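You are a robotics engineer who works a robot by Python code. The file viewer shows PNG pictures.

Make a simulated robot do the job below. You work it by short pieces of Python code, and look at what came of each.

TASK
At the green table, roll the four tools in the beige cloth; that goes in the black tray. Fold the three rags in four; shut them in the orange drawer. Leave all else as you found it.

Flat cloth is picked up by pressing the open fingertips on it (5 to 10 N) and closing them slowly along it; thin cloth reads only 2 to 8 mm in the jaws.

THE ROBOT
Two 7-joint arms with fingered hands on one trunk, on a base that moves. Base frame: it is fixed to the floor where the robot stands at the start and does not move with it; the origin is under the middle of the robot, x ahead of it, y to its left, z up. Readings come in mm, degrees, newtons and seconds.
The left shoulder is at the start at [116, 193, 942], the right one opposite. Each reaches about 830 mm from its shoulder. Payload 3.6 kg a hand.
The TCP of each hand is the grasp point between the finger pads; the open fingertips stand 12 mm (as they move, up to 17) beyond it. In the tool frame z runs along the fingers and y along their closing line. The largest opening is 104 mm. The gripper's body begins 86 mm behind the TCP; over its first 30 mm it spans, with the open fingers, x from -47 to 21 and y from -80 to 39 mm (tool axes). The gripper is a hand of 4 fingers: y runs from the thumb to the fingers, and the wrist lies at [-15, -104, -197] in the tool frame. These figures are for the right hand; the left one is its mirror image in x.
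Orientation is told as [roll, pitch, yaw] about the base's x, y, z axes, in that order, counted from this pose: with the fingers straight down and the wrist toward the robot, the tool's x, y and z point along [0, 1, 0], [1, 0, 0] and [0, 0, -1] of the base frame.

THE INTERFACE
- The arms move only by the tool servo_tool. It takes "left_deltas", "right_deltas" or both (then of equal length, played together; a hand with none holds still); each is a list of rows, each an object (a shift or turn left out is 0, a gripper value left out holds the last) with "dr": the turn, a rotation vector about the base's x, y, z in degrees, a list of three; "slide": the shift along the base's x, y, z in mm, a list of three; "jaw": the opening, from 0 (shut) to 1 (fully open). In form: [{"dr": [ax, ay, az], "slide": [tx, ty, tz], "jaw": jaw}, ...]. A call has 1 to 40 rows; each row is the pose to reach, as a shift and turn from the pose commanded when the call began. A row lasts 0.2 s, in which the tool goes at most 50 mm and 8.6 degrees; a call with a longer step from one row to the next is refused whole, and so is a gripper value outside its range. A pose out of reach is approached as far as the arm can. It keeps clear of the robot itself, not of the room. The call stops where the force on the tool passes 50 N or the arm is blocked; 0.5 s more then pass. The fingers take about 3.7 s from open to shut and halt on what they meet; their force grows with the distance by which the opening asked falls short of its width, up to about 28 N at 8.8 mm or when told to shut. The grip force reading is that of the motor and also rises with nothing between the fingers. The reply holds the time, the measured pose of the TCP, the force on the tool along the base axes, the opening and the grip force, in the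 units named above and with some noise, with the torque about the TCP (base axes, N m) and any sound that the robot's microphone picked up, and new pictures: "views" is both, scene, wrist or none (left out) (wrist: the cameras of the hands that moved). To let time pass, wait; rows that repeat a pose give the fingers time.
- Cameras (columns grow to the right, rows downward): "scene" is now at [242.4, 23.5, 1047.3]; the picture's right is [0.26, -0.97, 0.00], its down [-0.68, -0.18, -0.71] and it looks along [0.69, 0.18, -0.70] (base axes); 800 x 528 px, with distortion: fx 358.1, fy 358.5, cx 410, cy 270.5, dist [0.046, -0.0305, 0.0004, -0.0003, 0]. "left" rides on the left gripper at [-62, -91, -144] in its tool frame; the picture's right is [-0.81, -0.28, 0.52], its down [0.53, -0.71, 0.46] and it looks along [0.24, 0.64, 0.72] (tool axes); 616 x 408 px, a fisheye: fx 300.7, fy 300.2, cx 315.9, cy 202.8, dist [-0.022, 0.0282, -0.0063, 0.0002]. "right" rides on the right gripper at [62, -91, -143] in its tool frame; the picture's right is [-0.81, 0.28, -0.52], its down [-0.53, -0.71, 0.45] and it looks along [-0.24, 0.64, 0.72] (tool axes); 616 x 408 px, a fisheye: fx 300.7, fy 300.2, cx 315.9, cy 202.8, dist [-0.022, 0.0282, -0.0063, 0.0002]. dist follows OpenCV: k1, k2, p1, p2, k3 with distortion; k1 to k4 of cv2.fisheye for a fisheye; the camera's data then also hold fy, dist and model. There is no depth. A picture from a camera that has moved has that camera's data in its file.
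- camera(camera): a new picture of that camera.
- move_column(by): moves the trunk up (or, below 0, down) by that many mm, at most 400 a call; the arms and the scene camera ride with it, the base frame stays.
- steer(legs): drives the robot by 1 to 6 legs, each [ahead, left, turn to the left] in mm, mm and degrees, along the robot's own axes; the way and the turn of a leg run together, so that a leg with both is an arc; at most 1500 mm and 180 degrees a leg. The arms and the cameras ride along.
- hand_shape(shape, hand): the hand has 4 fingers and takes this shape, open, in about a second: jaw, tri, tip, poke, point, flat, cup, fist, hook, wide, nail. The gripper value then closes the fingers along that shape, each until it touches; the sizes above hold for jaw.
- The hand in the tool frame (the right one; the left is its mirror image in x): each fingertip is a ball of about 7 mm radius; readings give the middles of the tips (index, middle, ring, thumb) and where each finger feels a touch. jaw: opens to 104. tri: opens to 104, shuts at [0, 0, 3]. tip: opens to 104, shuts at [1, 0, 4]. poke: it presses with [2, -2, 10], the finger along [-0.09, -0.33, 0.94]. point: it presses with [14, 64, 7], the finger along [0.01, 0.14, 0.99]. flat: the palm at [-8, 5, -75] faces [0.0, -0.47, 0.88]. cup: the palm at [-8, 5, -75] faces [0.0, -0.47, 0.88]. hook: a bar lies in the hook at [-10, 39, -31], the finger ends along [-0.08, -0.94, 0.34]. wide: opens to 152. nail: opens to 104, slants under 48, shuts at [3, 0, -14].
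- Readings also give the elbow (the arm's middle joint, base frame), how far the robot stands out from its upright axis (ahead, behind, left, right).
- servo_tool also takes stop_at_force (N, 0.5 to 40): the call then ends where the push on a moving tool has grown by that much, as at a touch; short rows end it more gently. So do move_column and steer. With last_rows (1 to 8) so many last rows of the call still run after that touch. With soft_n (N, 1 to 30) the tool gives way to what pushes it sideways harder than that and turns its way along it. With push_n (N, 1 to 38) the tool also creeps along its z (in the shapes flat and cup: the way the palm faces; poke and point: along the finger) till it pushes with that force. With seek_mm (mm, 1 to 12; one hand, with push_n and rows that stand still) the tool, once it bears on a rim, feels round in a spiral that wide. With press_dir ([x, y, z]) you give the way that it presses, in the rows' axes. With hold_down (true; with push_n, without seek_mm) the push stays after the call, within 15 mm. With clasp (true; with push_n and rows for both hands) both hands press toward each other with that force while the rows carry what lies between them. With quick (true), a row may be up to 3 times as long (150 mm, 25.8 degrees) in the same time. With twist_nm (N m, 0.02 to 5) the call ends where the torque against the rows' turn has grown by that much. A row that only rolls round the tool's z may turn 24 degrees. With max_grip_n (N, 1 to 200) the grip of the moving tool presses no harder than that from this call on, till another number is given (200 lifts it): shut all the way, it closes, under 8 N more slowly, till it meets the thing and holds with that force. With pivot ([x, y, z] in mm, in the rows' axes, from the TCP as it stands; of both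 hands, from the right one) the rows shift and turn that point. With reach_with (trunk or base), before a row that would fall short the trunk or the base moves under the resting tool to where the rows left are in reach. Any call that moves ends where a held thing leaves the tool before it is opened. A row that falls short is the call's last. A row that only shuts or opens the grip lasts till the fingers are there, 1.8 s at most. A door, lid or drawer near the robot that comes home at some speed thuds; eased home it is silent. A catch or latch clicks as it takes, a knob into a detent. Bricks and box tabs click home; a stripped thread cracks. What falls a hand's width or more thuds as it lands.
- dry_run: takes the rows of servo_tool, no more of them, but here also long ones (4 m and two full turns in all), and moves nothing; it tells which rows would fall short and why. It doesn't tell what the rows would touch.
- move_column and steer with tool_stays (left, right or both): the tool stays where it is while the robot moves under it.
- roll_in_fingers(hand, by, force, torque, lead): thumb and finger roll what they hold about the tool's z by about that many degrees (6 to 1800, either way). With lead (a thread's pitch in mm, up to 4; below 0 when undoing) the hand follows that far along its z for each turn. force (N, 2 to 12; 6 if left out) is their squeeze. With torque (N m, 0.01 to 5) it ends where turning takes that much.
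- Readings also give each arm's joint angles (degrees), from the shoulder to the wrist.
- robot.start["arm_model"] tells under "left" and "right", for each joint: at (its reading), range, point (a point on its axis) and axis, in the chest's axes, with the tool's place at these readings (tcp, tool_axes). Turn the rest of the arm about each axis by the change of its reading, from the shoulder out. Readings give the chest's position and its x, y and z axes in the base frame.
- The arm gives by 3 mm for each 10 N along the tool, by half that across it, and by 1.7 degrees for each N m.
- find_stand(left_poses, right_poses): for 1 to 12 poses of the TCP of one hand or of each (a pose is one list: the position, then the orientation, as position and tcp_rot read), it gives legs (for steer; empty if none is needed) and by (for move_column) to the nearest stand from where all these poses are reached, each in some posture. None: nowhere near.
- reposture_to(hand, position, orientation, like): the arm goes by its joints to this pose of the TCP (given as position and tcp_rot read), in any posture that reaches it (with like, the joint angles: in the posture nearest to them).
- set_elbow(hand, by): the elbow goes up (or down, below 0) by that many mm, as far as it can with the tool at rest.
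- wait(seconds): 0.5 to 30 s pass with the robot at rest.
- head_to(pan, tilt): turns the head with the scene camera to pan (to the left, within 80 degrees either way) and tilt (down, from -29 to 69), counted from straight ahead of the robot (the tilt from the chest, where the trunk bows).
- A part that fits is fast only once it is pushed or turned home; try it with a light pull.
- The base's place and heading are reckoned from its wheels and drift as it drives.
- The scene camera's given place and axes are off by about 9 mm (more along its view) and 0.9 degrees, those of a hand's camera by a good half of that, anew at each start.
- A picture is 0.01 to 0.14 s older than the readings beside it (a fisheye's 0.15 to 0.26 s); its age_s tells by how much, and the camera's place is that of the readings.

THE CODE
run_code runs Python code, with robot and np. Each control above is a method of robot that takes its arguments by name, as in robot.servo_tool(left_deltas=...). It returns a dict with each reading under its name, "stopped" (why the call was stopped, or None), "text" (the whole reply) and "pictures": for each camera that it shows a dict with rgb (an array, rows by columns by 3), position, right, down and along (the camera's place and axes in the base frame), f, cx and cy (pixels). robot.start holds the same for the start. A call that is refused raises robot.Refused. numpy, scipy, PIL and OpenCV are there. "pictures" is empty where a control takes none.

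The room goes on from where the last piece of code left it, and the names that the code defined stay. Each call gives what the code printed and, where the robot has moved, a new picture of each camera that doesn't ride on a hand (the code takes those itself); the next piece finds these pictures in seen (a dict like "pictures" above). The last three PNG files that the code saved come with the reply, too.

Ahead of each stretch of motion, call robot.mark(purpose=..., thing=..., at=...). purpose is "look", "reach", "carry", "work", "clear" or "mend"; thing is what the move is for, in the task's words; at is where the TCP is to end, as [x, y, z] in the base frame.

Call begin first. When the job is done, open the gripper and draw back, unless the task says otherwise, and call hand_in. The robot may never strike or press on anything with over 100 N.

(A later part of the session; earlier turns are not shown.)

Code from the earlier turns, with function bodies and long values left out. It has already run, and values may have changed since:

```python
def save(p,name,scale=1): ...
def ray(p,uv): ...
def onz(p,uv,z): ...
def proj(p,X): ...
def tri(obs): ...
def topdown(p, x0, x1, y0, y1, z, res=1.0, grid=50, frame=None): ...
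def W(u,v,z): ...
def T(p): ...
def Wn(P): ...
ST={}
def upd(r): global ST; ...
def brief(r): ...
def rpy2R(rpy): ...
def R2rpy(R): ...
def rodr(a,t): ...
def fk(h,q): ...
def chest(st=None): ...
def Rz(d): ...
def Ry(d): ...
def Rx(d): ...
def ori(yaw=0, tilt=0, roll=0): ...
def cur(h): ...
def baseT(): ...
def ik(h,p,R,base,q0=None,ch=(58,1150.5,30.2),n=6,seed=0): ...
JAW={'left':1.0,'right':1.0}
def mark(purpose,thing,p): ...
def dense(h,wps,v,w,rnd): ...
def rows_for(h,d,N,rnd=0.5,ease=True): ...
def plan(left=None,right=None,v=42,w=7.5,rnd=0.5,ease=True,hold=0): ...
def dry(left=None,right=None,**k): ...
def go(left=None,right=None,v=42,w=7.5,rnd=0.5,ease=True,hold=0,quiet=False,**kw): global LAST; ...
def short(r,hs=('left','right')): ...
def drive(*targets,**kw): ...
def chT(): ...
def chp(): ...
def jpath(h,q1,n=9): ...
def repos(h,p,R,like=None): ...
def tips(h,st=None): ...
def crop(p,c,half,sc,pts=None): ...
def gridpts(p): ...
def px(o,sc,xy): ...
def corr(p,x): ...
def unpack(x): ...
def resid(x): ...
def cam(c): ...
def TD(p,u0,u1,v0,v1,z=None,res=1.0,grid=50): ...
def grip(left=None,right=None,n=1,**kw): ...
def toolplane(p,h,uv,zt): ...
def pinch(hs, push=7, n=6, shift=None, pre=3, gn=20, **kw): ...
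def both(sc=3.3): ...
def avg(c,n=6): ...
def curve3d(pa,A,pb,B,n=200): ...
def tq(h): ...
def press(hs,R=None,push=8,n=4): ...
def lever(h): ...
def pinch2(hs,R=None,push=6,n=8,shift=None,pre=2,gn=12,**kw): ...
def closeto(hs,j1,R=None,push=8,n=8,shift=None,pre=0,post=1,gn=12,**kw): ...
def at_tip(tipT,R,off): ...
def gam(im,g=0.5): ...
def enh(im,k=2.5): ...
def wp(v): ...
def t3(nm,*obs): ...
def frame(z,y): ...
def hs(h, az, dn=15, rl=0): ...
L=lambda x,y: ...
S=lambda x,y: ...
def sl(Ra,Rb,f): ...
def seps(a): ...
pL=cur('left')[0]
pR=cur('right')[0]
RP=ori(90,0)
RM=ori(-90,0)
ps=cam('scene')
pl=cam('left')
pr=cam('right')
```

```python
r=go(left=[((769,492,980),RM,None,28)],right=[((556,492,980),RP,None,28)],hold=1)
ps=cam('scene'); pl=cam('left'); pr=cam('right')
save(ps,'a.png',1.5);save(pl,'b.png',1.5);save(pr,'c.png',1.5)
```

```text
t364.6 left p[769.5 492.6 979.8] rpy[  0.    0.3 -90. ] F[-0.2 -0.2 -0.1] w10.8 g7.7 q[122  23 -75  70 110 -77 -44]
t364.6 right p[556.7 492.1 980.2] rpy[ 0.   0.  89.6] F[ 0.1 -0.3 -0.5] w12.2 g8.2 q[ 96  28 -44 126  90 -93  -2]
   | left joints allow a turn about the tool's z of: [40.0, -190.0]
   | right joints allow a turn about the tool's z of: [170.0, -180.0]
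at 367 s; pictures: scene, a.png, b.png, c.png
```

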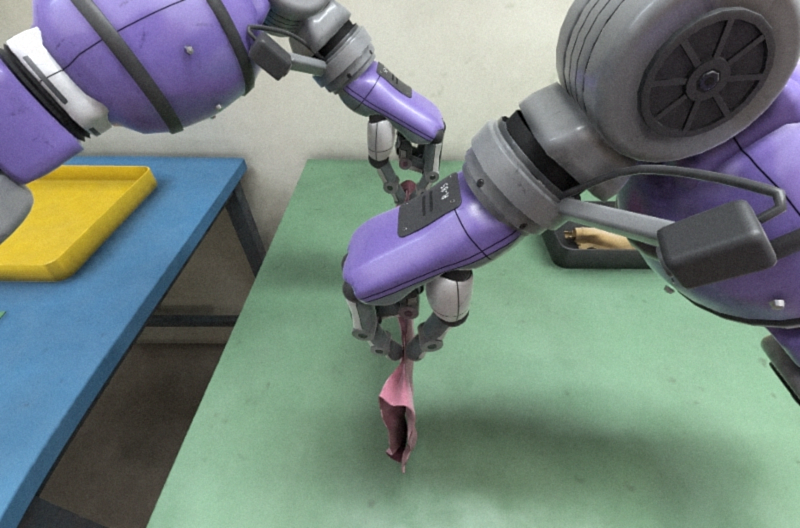

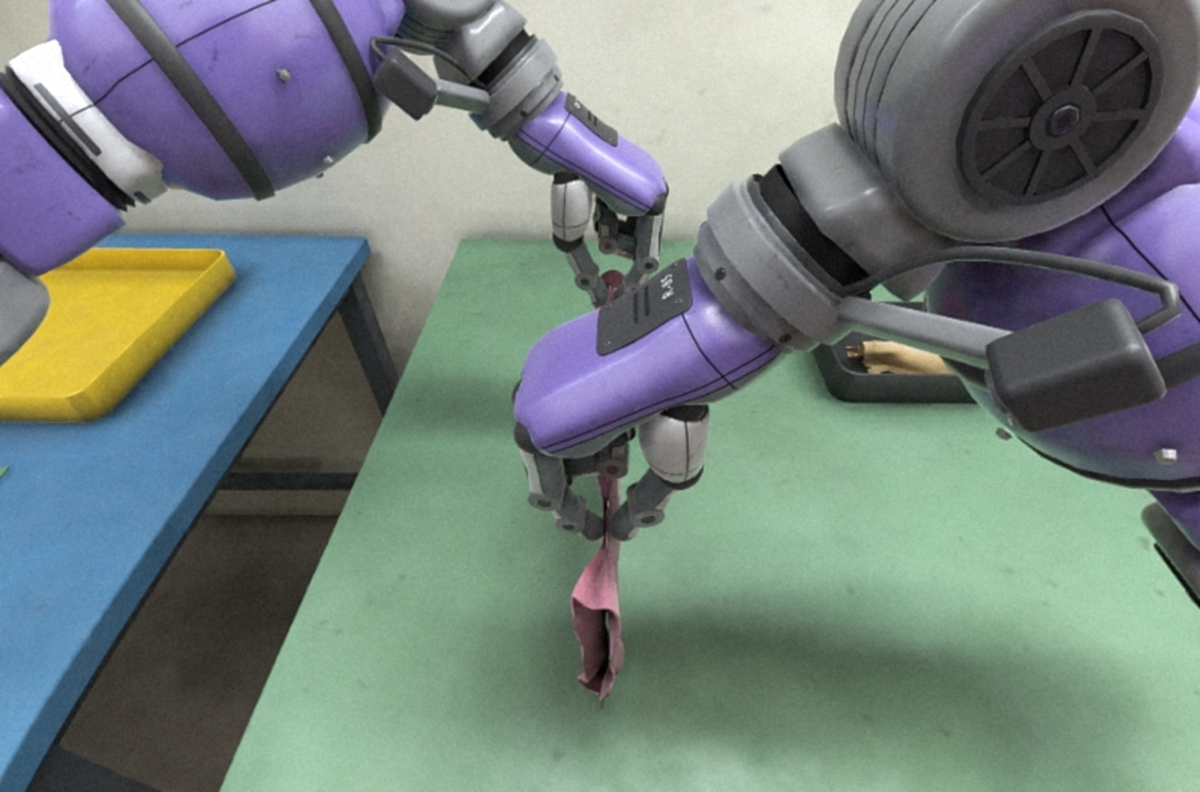

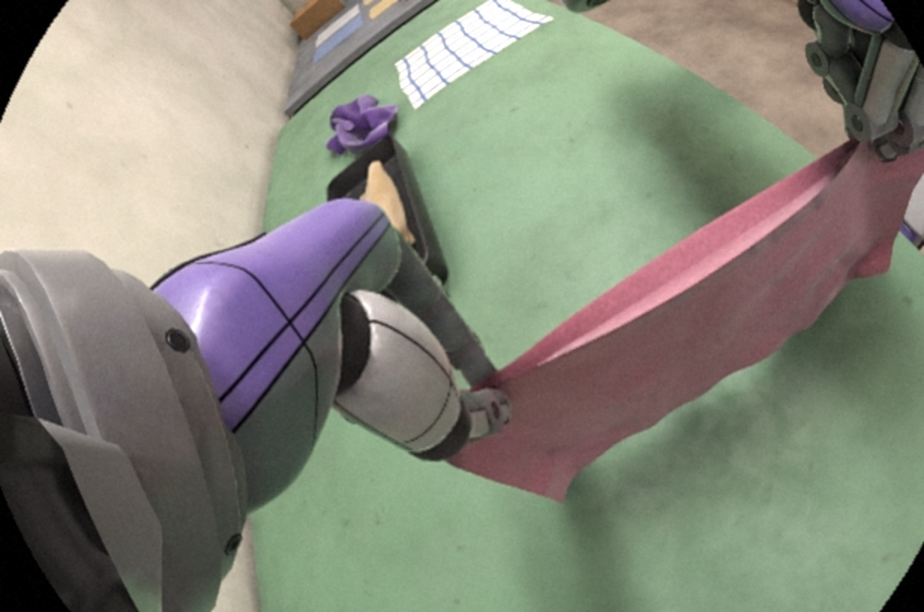

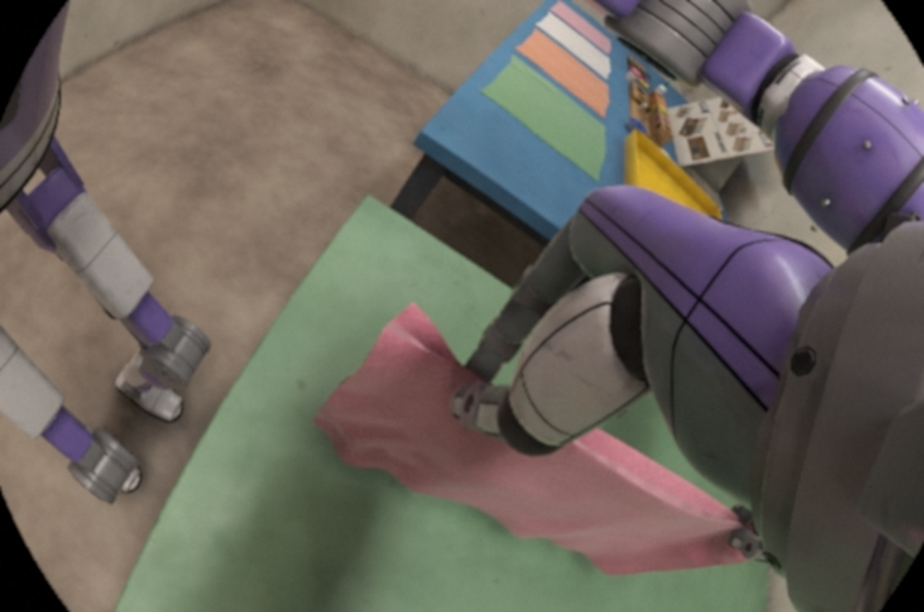

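```python
b=baseT()
def lay(h,u,v0,sgn,zt=980):
    # v0: start; sgn: direction of travel; fingers lean toward the trailing cloth
    yw=90 if h=='right' else -90
    tl=lambda t: ori(yw,t*(-sgn if h=='right' else sgn))
    return [((u,v0+sgn*20,945),tl(3),None,22),((u,v0+sgn*75,900),tl(12),None,25),((u,v0+sgn*135,858),tl(22),None,25),((u,v0+sgn*180,835),tl(30),None,20),((u,v0+sgn*195,826),tl(30),None,12)]
v0=b[1]+120
wl=[((769,v0,980),RM,None)]+lay('left',769,v0,-1); wr=[((556,v0,980),RP,None)]+lay('right',556,v0,-1)
r=dry(left=wl,right=wr)
```

```text
rows 16 every row is in reach
left fingertips at the last pose, as now bent (base frame): [[573.0, 656.0, 821.0], [591.0, 638.0, 878.0], [607.0, 642.0, 885.0], [570.0, 668.0, 829.0]]
right fingertips at the last pose, as now bent (base frame): [[370.0, 594.0, 828.0], [392.0, 561.0, 875.0], [410.0, 562.0, 881.0], [375.0, 581.0, 821.0]]
at 369 s; pictures: scene
```

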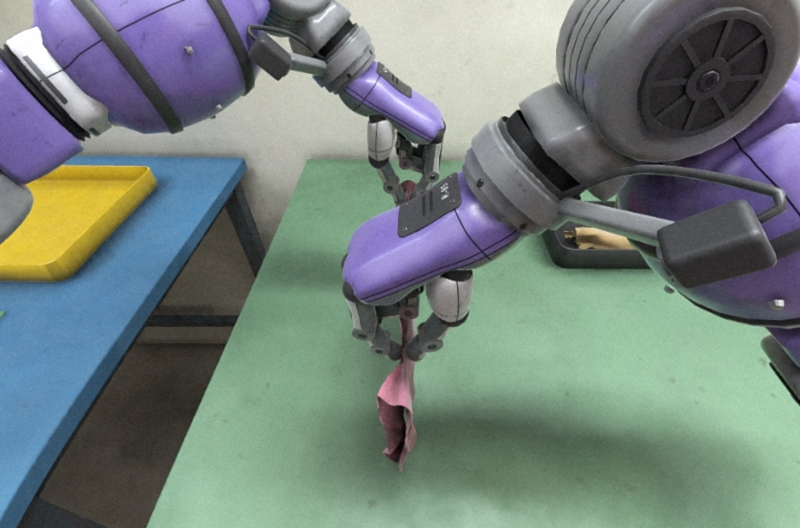

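```python
v0=492
wl=lay('left',769,v0,1); wr=lay('right',556,v0,1)
r=dry(left=wl,right=wr)
for h,w_ in (('left',wl),('right',wr)):
    q,e,m,el=ik(h,w_[-1][0],w_[-1][1],baseT(),ch=chp(),n=1); print(h,q.round(),round(e,1),round(m),el.round())
```

```text
rows 13 every row is in reach
left fingertips at the last pose, as now bent (base frame): [[480.0, 905.0, 828.0], [476.0, 944.0, 876.0], [490.0, 955.0, 881.0], [476.0, 918.0, 821.0]]
right fingertips at the last pose, as now bent (base frame): [[277.0, 843.0, 820.0], [278.0, 866.0, 877.0], [293.0, 875.0, 885.0], [281.0, 831.0, 829.0]]
left [ 86.  36. -41.  49. 120. -89. -91.] 0.0 26 [496. 856. 968.]
right [115. -14. -93.  80.  82. -81.   4.] 0.0 9 [ 563.  406. 1064.]
at 369 s; pictures: scene
```

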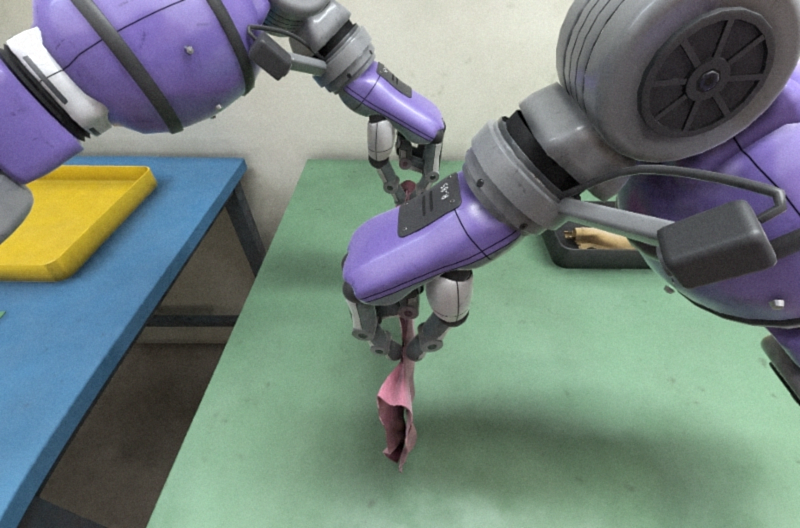

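```python
mark('carry','half-folded pink rag',(720,50,826))
r=drive((142,-130,0))
ps=cam('scene'); pl=cam('left'); pr=cam('right')
save(TD(ps,400,900,-500,200,res=0.8),'a.png');save(pl,'b.png',1.5);save(pr,'c.png',1.5)
```

```text
base [ 132.56 -138.6    -0.5 ]
t374.6 left p[ 713.5 -139.4  979.7] rpy[  0.    0.3 -90.3] F[-0.1  0.   0.1] w10.8 g7.7 q[122  23 -75  70 110 -77 -43]
t374.6 right p[ 500.5 -138.5  979.7] rpy[ 0.   0.  89.4] F[-0.2  0.1 -0.6] w12.2 g7.3 q[ 95  28 -44 127  90 -93  -2]
at 377 s; pictures: scene, a.png, b.png, c.png
```

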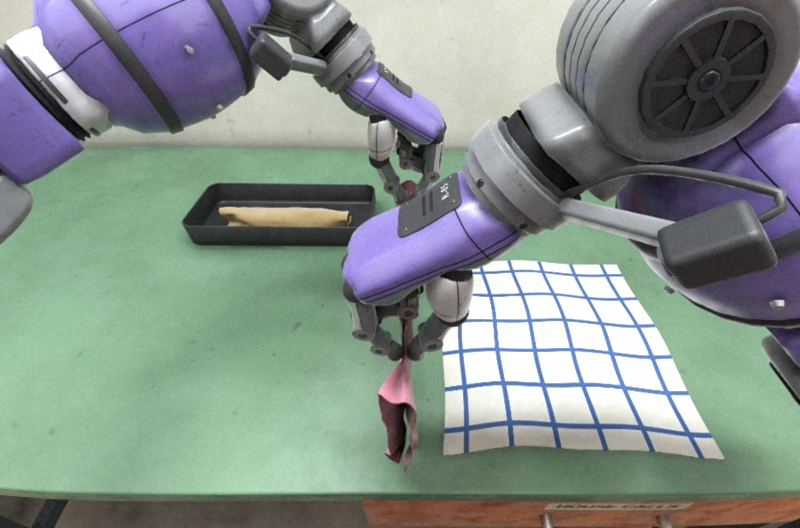

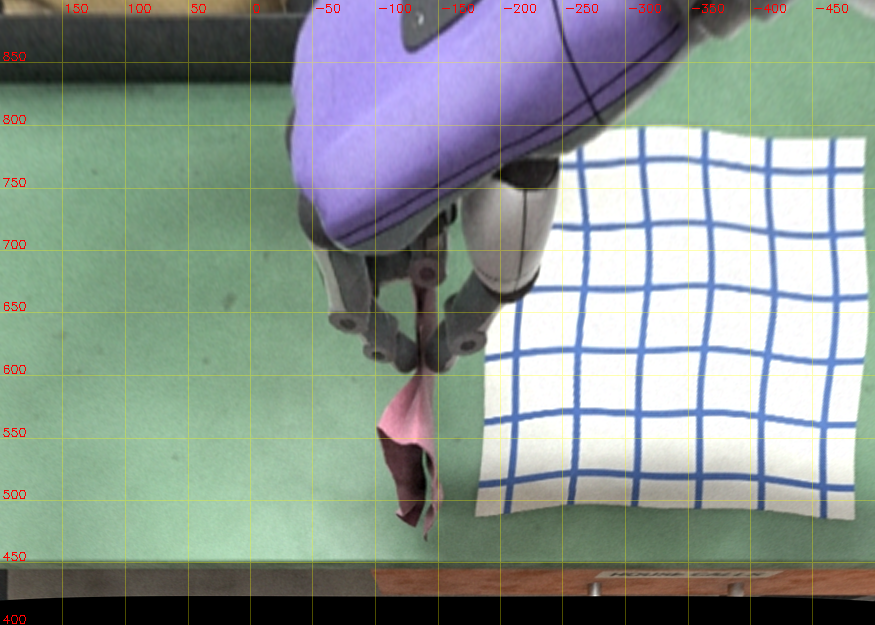

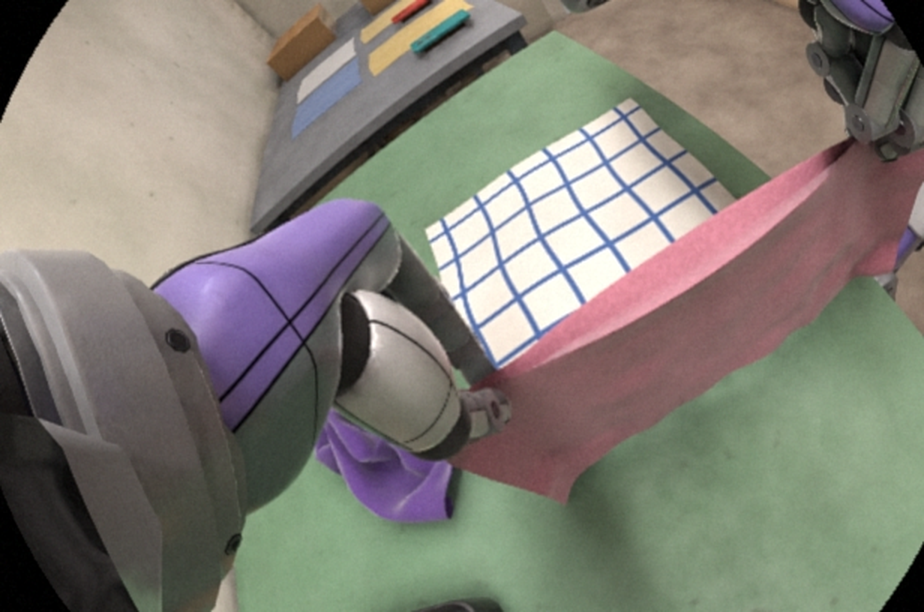

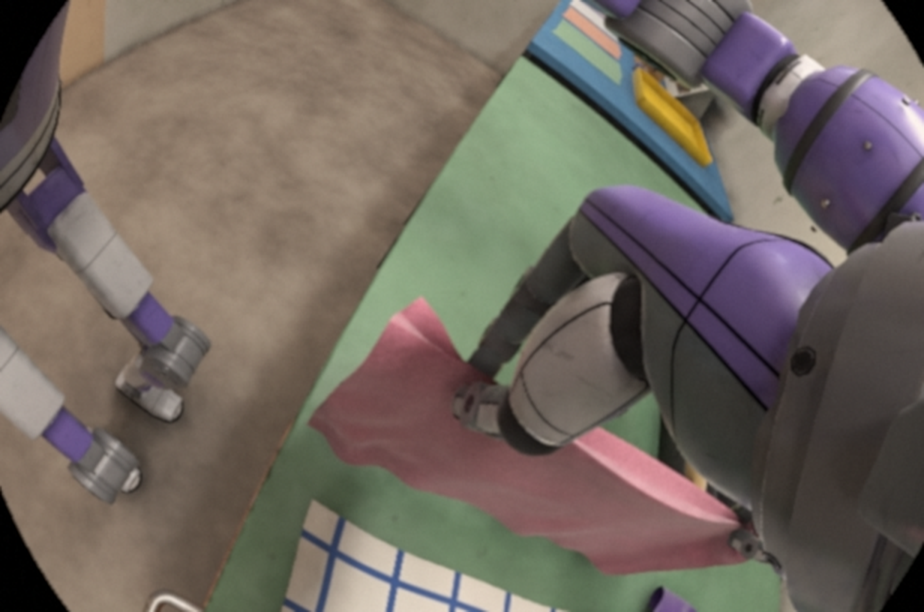

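```python
def lay(h,u,v0,sgn,L=190,z0=948,T_=30):
    yw=90 if h=='right' else -90
    tl=lambda t: ori(yw,t*(-sgn if h=='right' else sgn))
    f=L/190
    return [((u,v0+sgn*18*f,z0),tl(3),None,22),((u,v0+sgn*80*f,z0-42),tl(0.4*T_),None,25),((u,v0+sgn*138*f,860),tl(0.75*T_),None,25),((u,v0+sgn*178*f,836),tl(T_),None,20),((u,v0+sgn*L,826),tl(T_),None,12)]
wl=lay('left',728,-139,1); wr=lay('right',514,-139,1)
r=dry(left=wl,right=wr)
if 'short' not in r['text']:
    r=go(left=wl,right=wr)
    ps=cam('scene'); pl=cam('left'); pr=cam('right')
    save(ps,'a.png',1.5);save(pl,'b.png',1.5);save(pr,'c.png',1.5)
```

```text
rows 13 every row is in reach
left fingertips at the last pose, as now bent (base frame): [[665.0, 294.0, 828.0], [661.0, 335.0, 876.0], [675.0, 345.0, 881.0], [661.0, 308.0, 821.0]]
right fingertips at the last pose, as now bent (base frame): [[460.0, 232.0, 820.0], [462.0, 256.0, 877.0], [477.0, 264.0, 885.0], [465.0, 220.0, 829.0]]
t383.5 left p[728.   50.5 825.9] rpy[ -0.2 -29.9 -90. ] F[-0.8  1.2 -0.8] w10.8 g8.1 q[ 94  37 -58  42 132 -86 -96]
t383.5 right p[514.4  50.  825.9] rpy[-0.2 30.1 89.7] F[ 0.4 -0.6 -1.3] w11.9 g7.8 q[111 -14 -88  78  78 -85   1]
   | left joints allow a turn about the tool's z of: [10.0, -60.0]
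   | right joints allow a turn about the tool's z of: [60.0, -30.0]
at 384 s; pictures: scene, a.png, b.png, c.png
```

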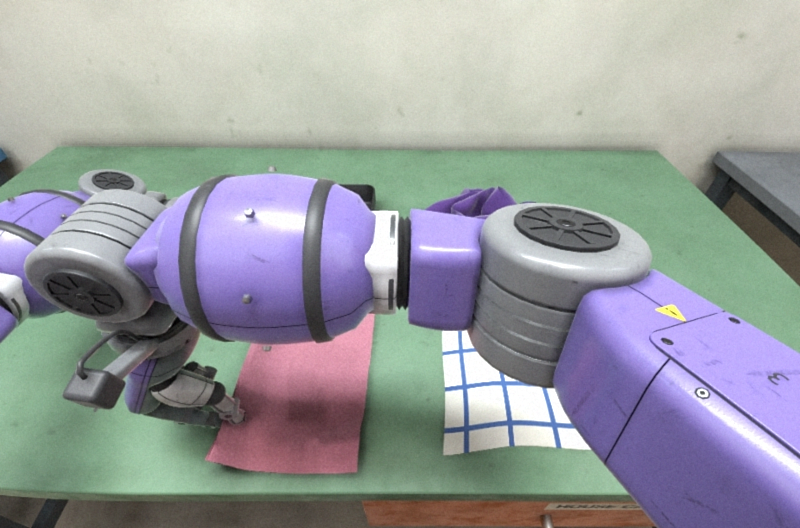

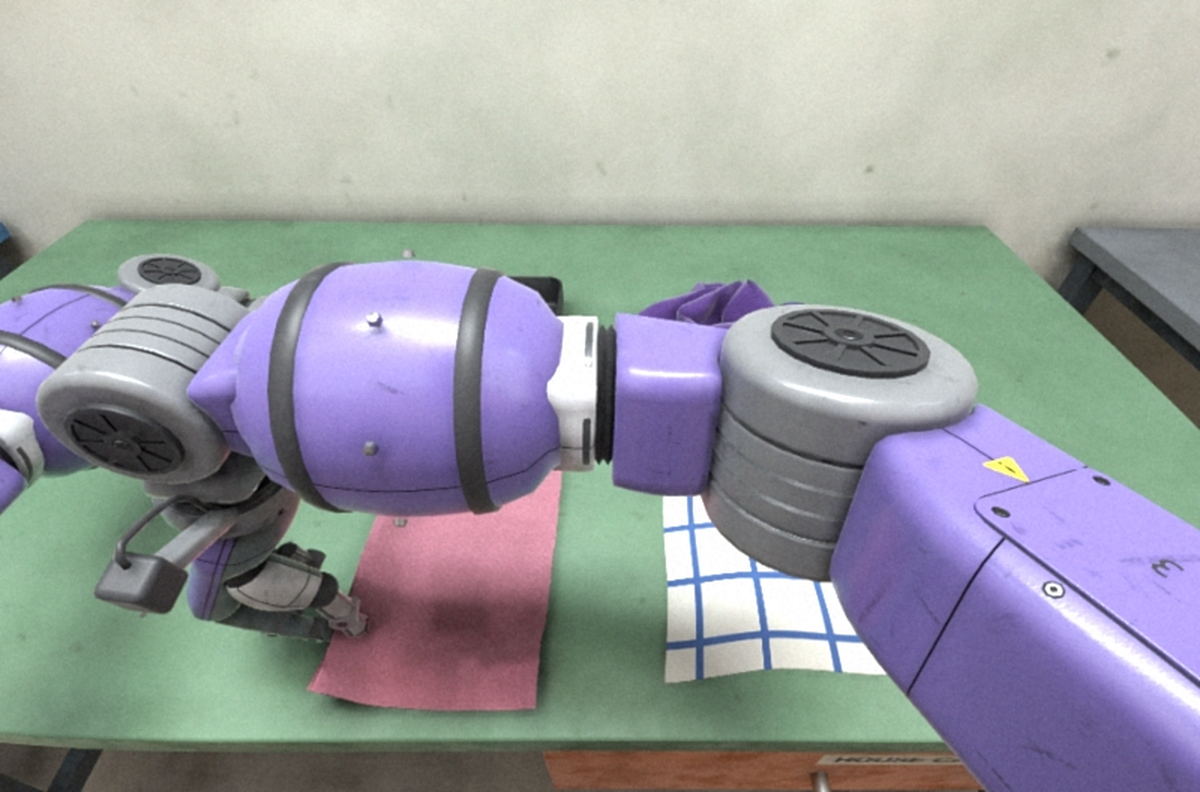

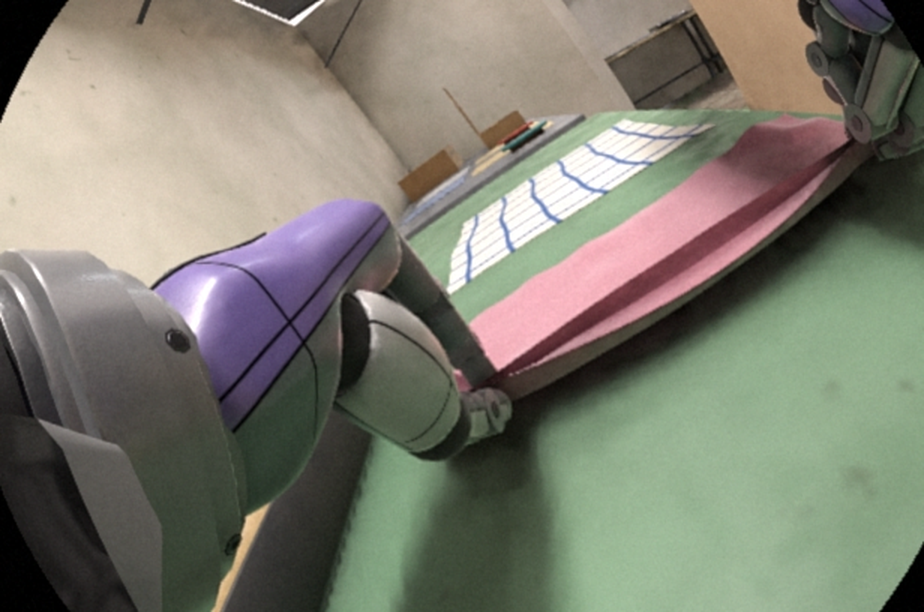

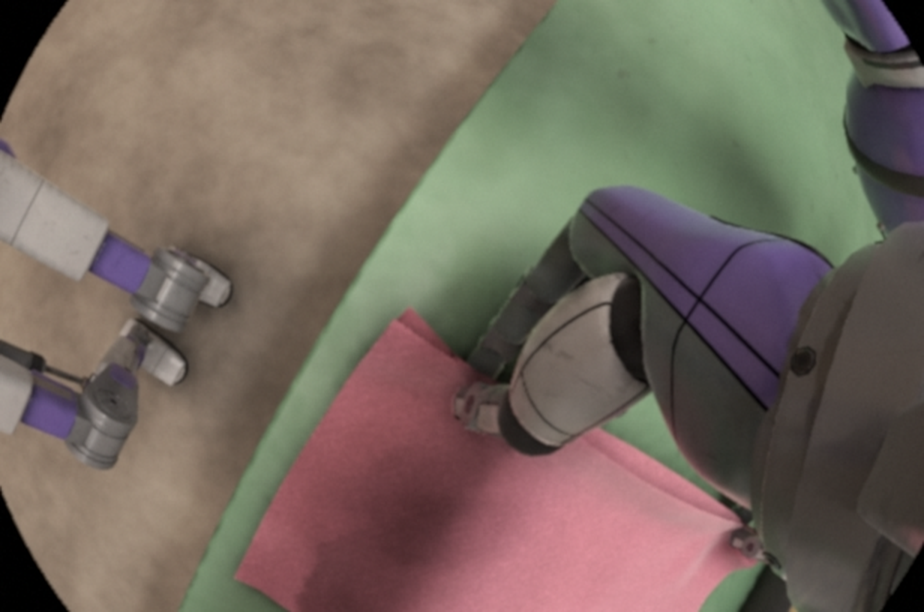

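```python
mark('clear','half-folded pink rag',(728,60,900))
b=baseT()
def off(h,u,v,sgn,T_=30):
    yw=90 if h=='right' else -90
    tl=lambda t: ori(yw,t*(-sgn if h=='right' else sgn))
    return [((u,v+sgn*2,828),tl(T_),0.3,1.0),((u,v+sgn*20,834),tl(T_-8),0.45,10),((u,v+sgn*20,885),tl(10),0.48,25)]
wl=off('left',728,50.5,1)+[((b[0]+583,b[1],930),RM,0.48)]; wr=off('right',514,50,1)+[((b[0]+368,b[1],930),RP,0.48)]
r=dry(left=wl,right=wr)
if 'short' not in r['text']:
    r=go(left=wl,right=wr)
    ps=cam('scene'); pl=cam('left'); pr=cam('right')
    save(TD(ps,430,800,-200,150,res=0.4),'a.png');save(pl,'b.png',1.5);save(pr,'c.png',1.5)
```

```text
rows 13 every row is in reach
left fingertips at the last pose, as now bent (base frame): [[721.0, 113.0, 928.0], [725.0, 125.0, 989.0], [741.0, 133.0, 996.0], [715.0, 128.0, 929.0]]
right fingertips at the last pose, as now bent (base frame): [[512.0, 53.0, 928.0], [525.0, 47.0, 988.0], [542.0, 51.0, 996.0], [520.0, 38.0, 929.0]]
t386.9 left p[ 715.8 -138.8  930.1] rpy[  0.1   0.  -90. ] F[ 0.1 -0.   0.3] w47.9 g0.0 q[116  24 -75  71 106 -73 -45]
t386.9 right p[ 500.5 -137.9  930. ] rpy[ 0.   0.2 90.2] F[ 0.3  0.4 -0.4] w47.5 g0.1 q[114  42 -76 128  94 -64  -6]
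   | left joints allow a turn about the tool's z of: [40.0, -200.0]
   | right joints allow a turn about the tool's z of: [150.0, -180.0]
at 387 s; pictures: scene, a.png, b.png, c.png
```

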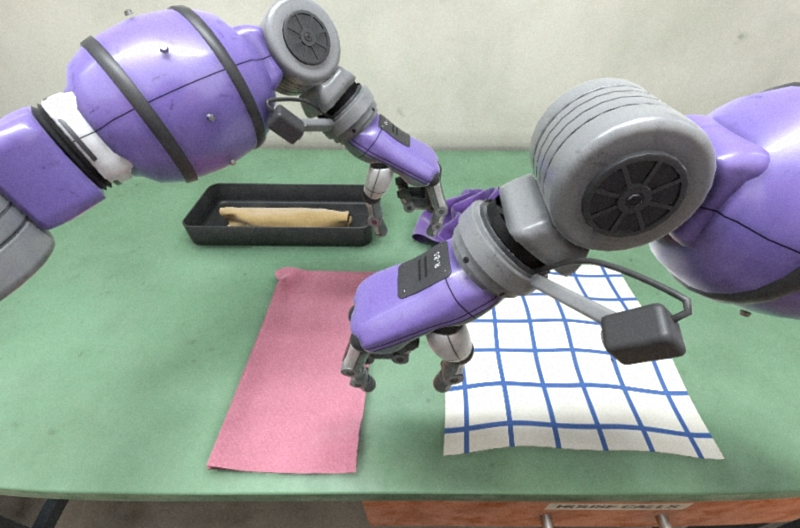

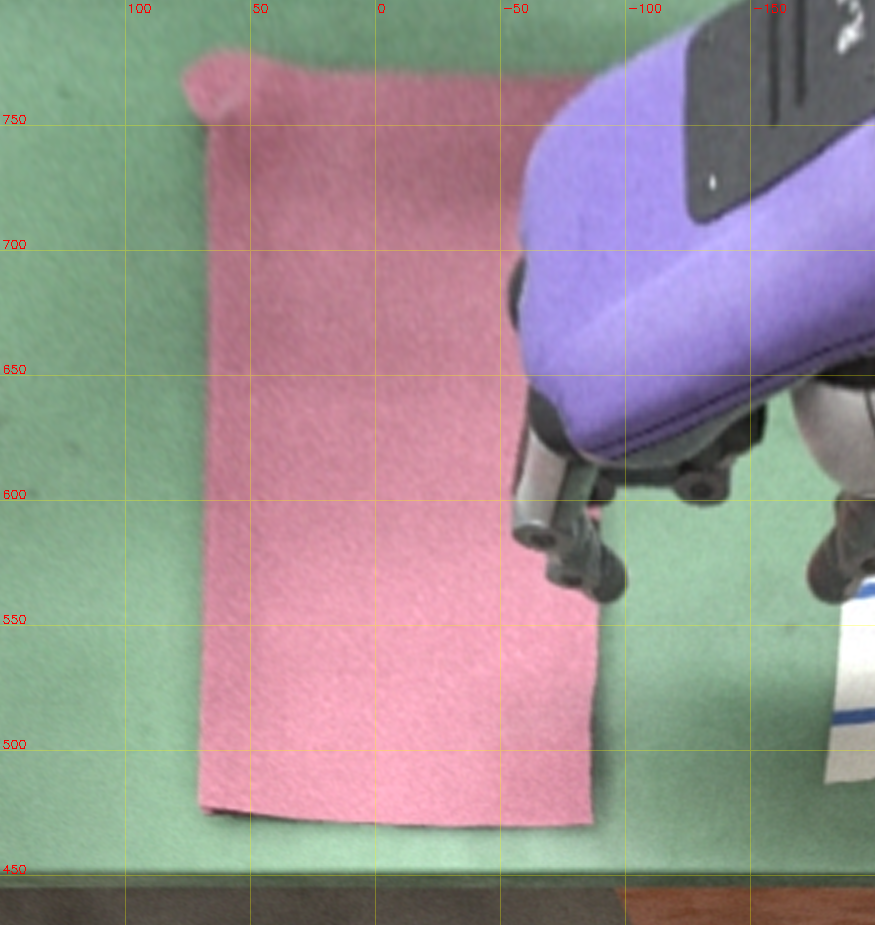

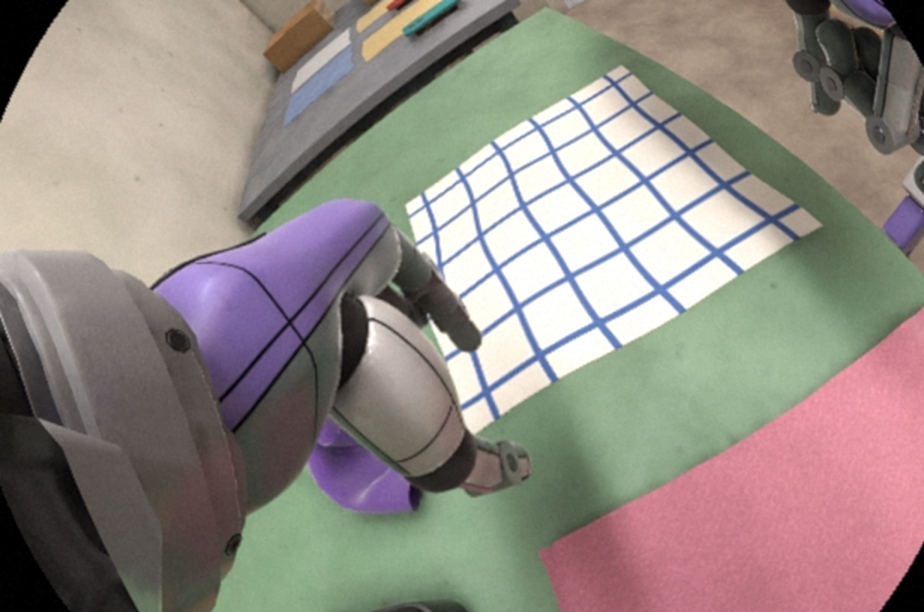

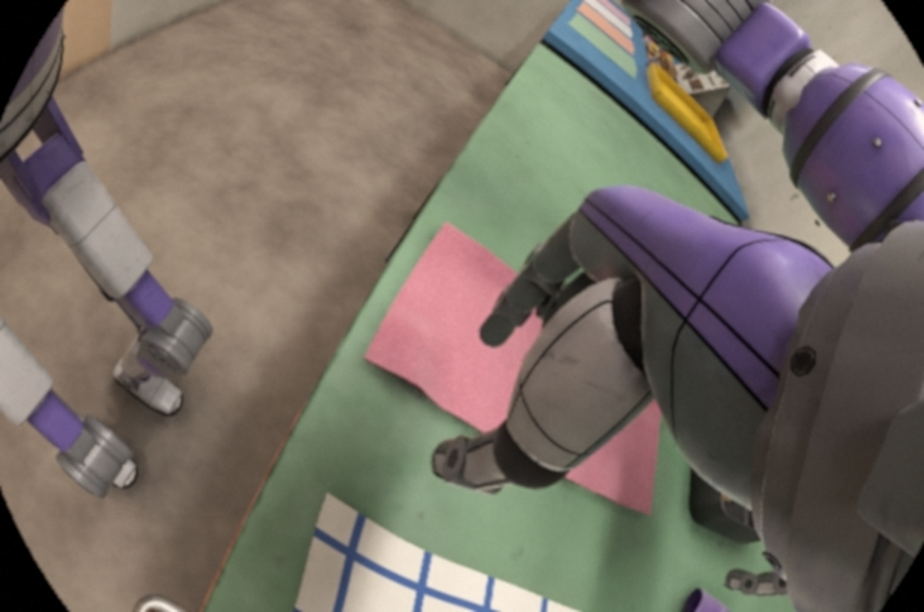

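```python
mark('reach','midline of the checked rag',(752,-336,815))
r=drive((172,-333,0))
ps=avg('scene',3); pl=avg('left',3); pr=avg('right',3)
save(TD(ps,450,830,-530,-130,res=0.5),'a.png');save(TD(pl,450,830,-530,-130,res=0.5),'b.png');save(TD(pr,450,830,-530,-130,res=0.5),'c.png')
```

```text
base [ 172.94 -330.71   -0.3 ]
t389.4 left p[ 753.3 -331.   930. ] rpy[  0.1   0.  -89.7] F[ 0.2 -0.2  0. ] w47.9 g0.1 q[116  24 -75  71 106 -73 -45]
t389.4 right p[ 537.8 -331.9  930. ] rpy[-0.1  0.1 90.5] F[-0.2 -0.   0. ] w47.5 g0.1 q[114  42 -76 128  94 -64  -6]
at 389 s; pictures: scene, a.png, b.png, c.png
```

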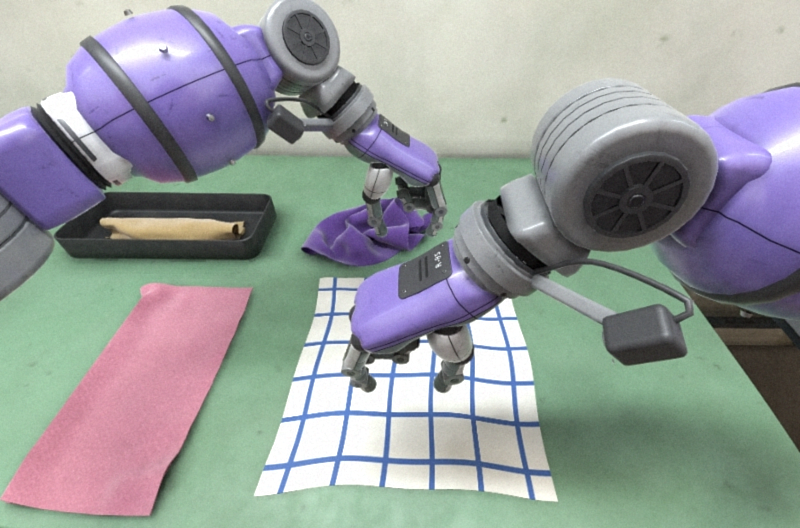

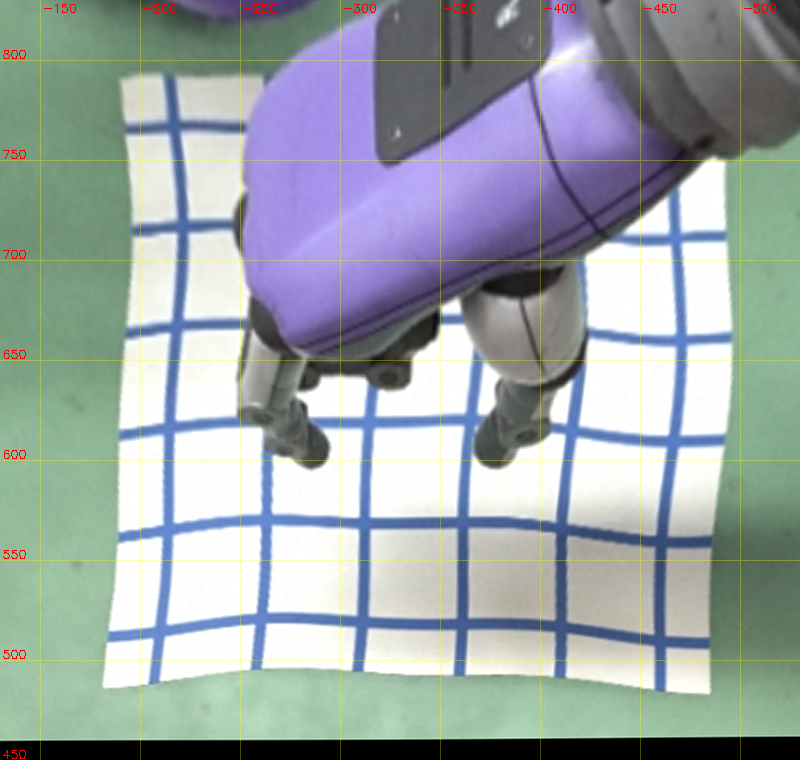

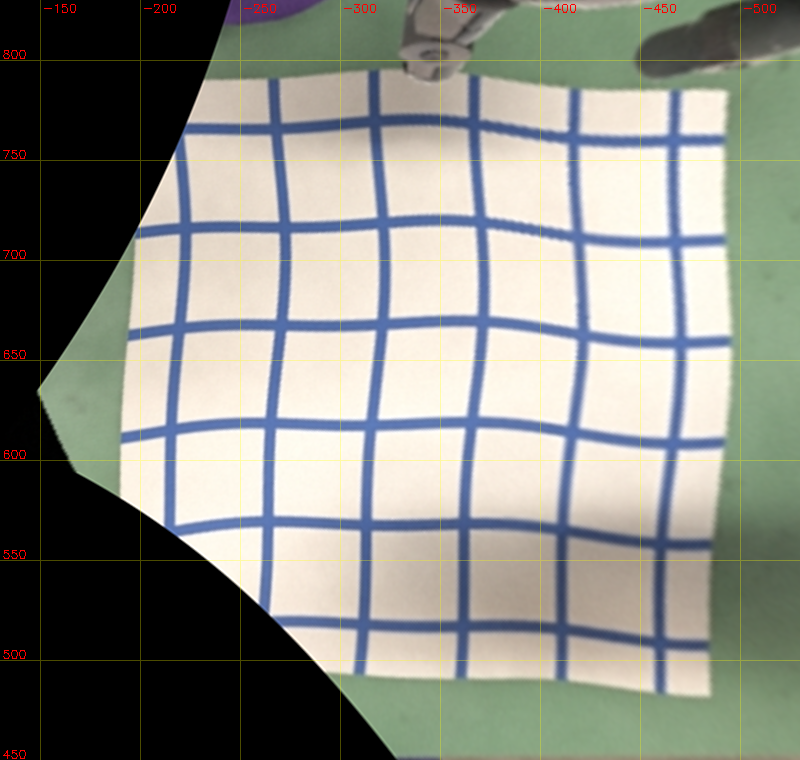

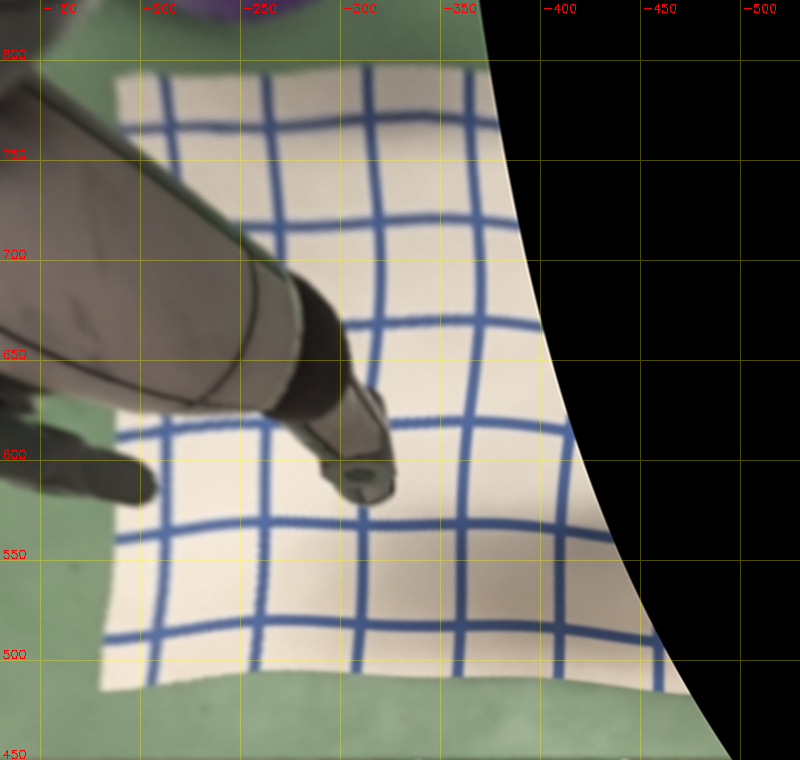

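```python
RP=ori(88.5,-0.1); RM=ori(-91.5,0.2)
r=go(left=[((752,-342.5,850),RM,0.4,30),((752,-342.5,815),RM,0.4,14)],right=[((536,-336,850),RP,0.4,30),((536,-336,815),RP,0.4,14)])
press(['left','right'],R={'left':RM,'right':RP},push=6)
```

```text
t391.2 left p[ 751.6 -343.   815.1] rpy[ -0.1  -0.1 -91.5] F[ 0.2 -0.1  0.4] w42.1 g0.0 q[106  21 -78  66 103 -65 -54]
t391.2 right p[ 536.  -336.2  815. ] rpy[ 0.1  0.1 88.7] F[0.2 0.  0.2] w42.5 g0.2 q[100  44 -85 126  77 -55  -9]
   | left joints allow a turn about the tool's z of: [40.0, -190.0]
   | right joints allow a turn about the tool's z of: [90.0, -190.0]
t392.5 left p[ 751.5 -343.1  812.7] rpy[  0.2  -0.2 -91.4] F[-0.2  1.2  6.5] w42.5 g0.0 q[105  21 -78  66 102 -65 -54]
t392.5 right p[ 535.9 -335.4  812.9] rpy[-0.1 -0.2 88.3] F[-0.1 -0.7  6.8] w40.7 g0.1 q[100  44 -85 126  76 -54  -8]
   | right_touch: [[3.8, 29.8, 13.0], -, -, -]
   | left joints allow a turn about the tool's z of: [40.0, -190.0]
   | right joints allow a turn about the tool's z of: [90.0, -190.0]
left lever (array([-7.5,  1. ]), array([-0.2, -1.2, -6.5]))
right lever (array([ 2.2, 22.1]), array([ 0. , -0.7, -6.8]))
at 393 s; pictures: scene
```

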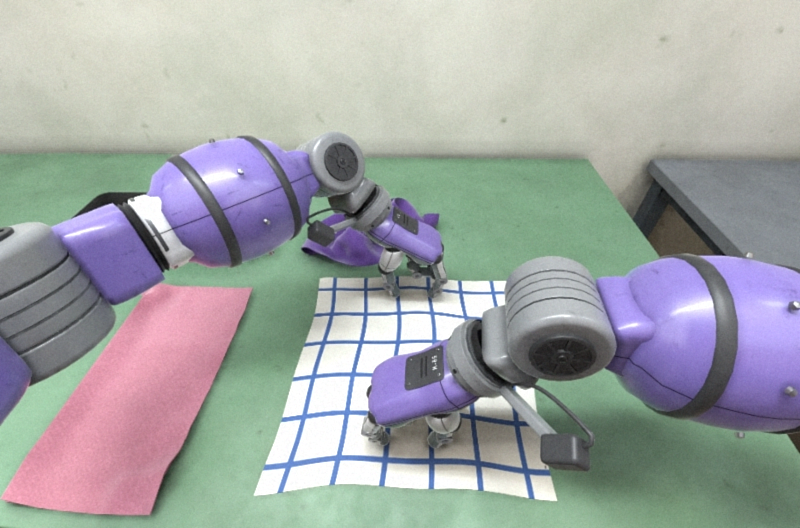

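```python
mark('work','fold the checked rag in half',(752,-342,965))
r=closeto(['left','right'],0.0,R={'right':ori(88.3,0.8)},push=6,n=10,post=3,pre=1,gn=8)
pL=cur('left')[0];pR=cur('right')[0]
RP=ori(88.5,0); RM=ori(-91.5,0)
r=go(left=[(pL+[0,0,12],RM,None,5),(pL+[0,0,45],RM,None,12)],right=[(pR+[0,0,12],RP,None,5),(pR+[0,0,45],RP,None,12)],ease=False)
ps=cam('scene'); pl=cam('left'); pr=cam('right')
save(pl,'b.png',1.5);save(pr,'c.png',1.5)
```

```text
t393.9 left p[ 751.4 -343.1  812.9] rpy[  0.1  -0.2 -91.5] F[ 0.  -0.2  0.3] w28.1 g8.1 q[105  21 -78  66 102 -65 -54]
t393.9 right p[ 535.9 -336.   813.2] rpy[-0.3  0.  88.3] F[-0.1  0.8  3.7] w30.2 g0.0 q[100  44 -85 127  75 -54  -8]
   | left joints allow a turn about the tool's z of: [40.0, -190.0]
   | right joints allow a turn about the tool's z of: [90.0, -190.0]
   | stopped in row 3 (right hand): the held thing left the tool; the commanded pose is now the measured one
   stopped: stopped in row 3 (right hand): the held thing left the tool; the commanded pose is now the measured one
left tips [[-2.2, 13.7, 1.9], [9.0, -4.2, -51.6], [25.6, -6.1, -59.5], [-0.6, -14.0, 1.8]] lever (array([  -9.9, -188. ]), array([ 0. ,  0.2, -0.3]))
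right tips [[0.2, 23.4, 4.3], [-9.0, -4.5, -45.9], [-24.4, -7.2, -54.8], [-0.1, -23.9, 3.3]] lever (array([-2.1, -5.8]), array([ 0.1,  0.8, -3.7]))
t395.2 left p[ 752.2 -343.   824.5] rpy[  0.1  -0.2 -91.4] F[ 0.1 -0.   0.2] w25.6 g0.0 q[106  21 -77  67 102 -66 -53]
t395.2 right p[ 536.  -336.1  823.9] rpy[-0.3  0.  88.3] F[-0.  -0.3  0. ] w30.2 g0.1 q[101  44 -84 127  77 -55  -8]
   | left joints allow a turn about the tool's z of: [40.0, -190.0]
   | right joints allow a turn about the tool's z of: [140.0, -190.0]
   | stopped in row 3 (left hand): the held thing left the tool; the commanded pose is now the measured one
   stopped: stopped in row 3 (left hand): the held thing left the tool; the commanded pose is now the measured one
at 395 s; pictures: scene, b.png, c.png
```

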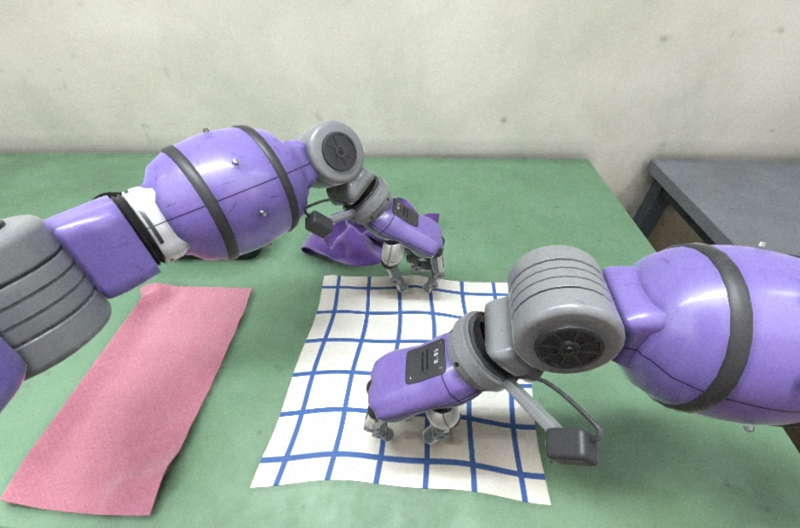

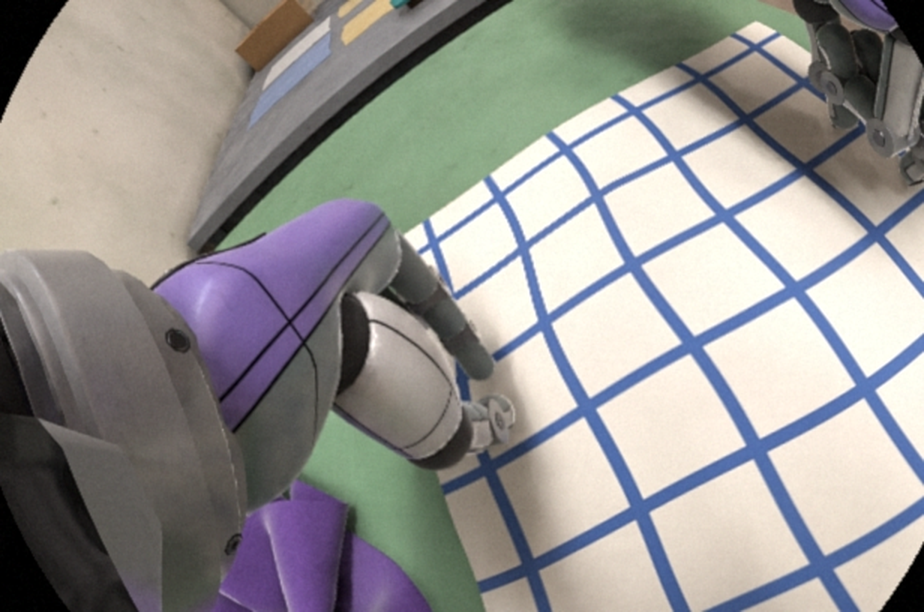

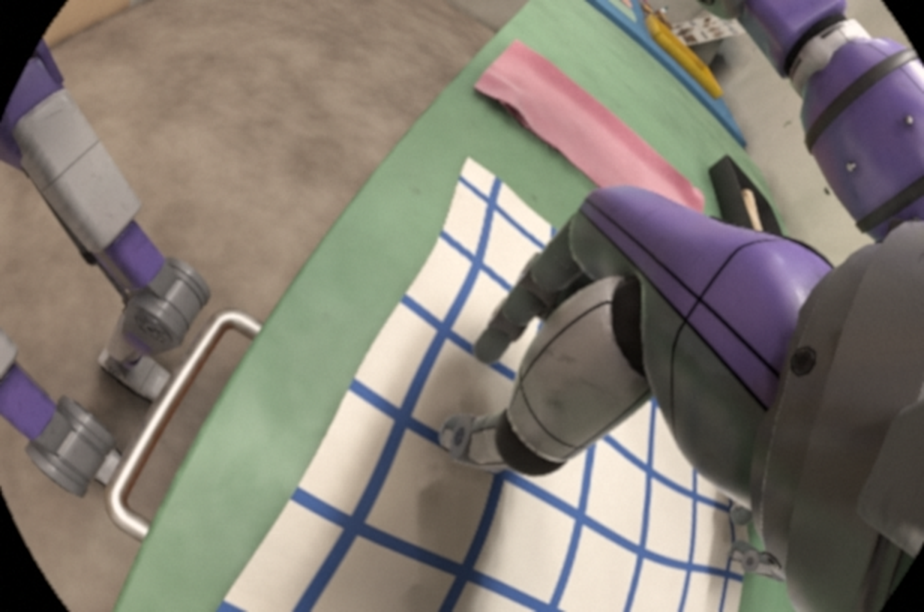

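```python
JAW['left']=ST['left_width']/104; JAW['right']=ST['right_width']/104
ps=avg('scene',3); pl=avg('left',3); pr=avg('right',3)
save(TD(ps,450,830,-530,-130,res=0.5),'a.png');save(TD(pl,450,830,-530,-130,res=0.5),'b.png');save(TD(pr,450,830,-530,-130,res=0.5),'c.png')
```

```text
at 395 s; pictures: a.png, b.png, c.png
```

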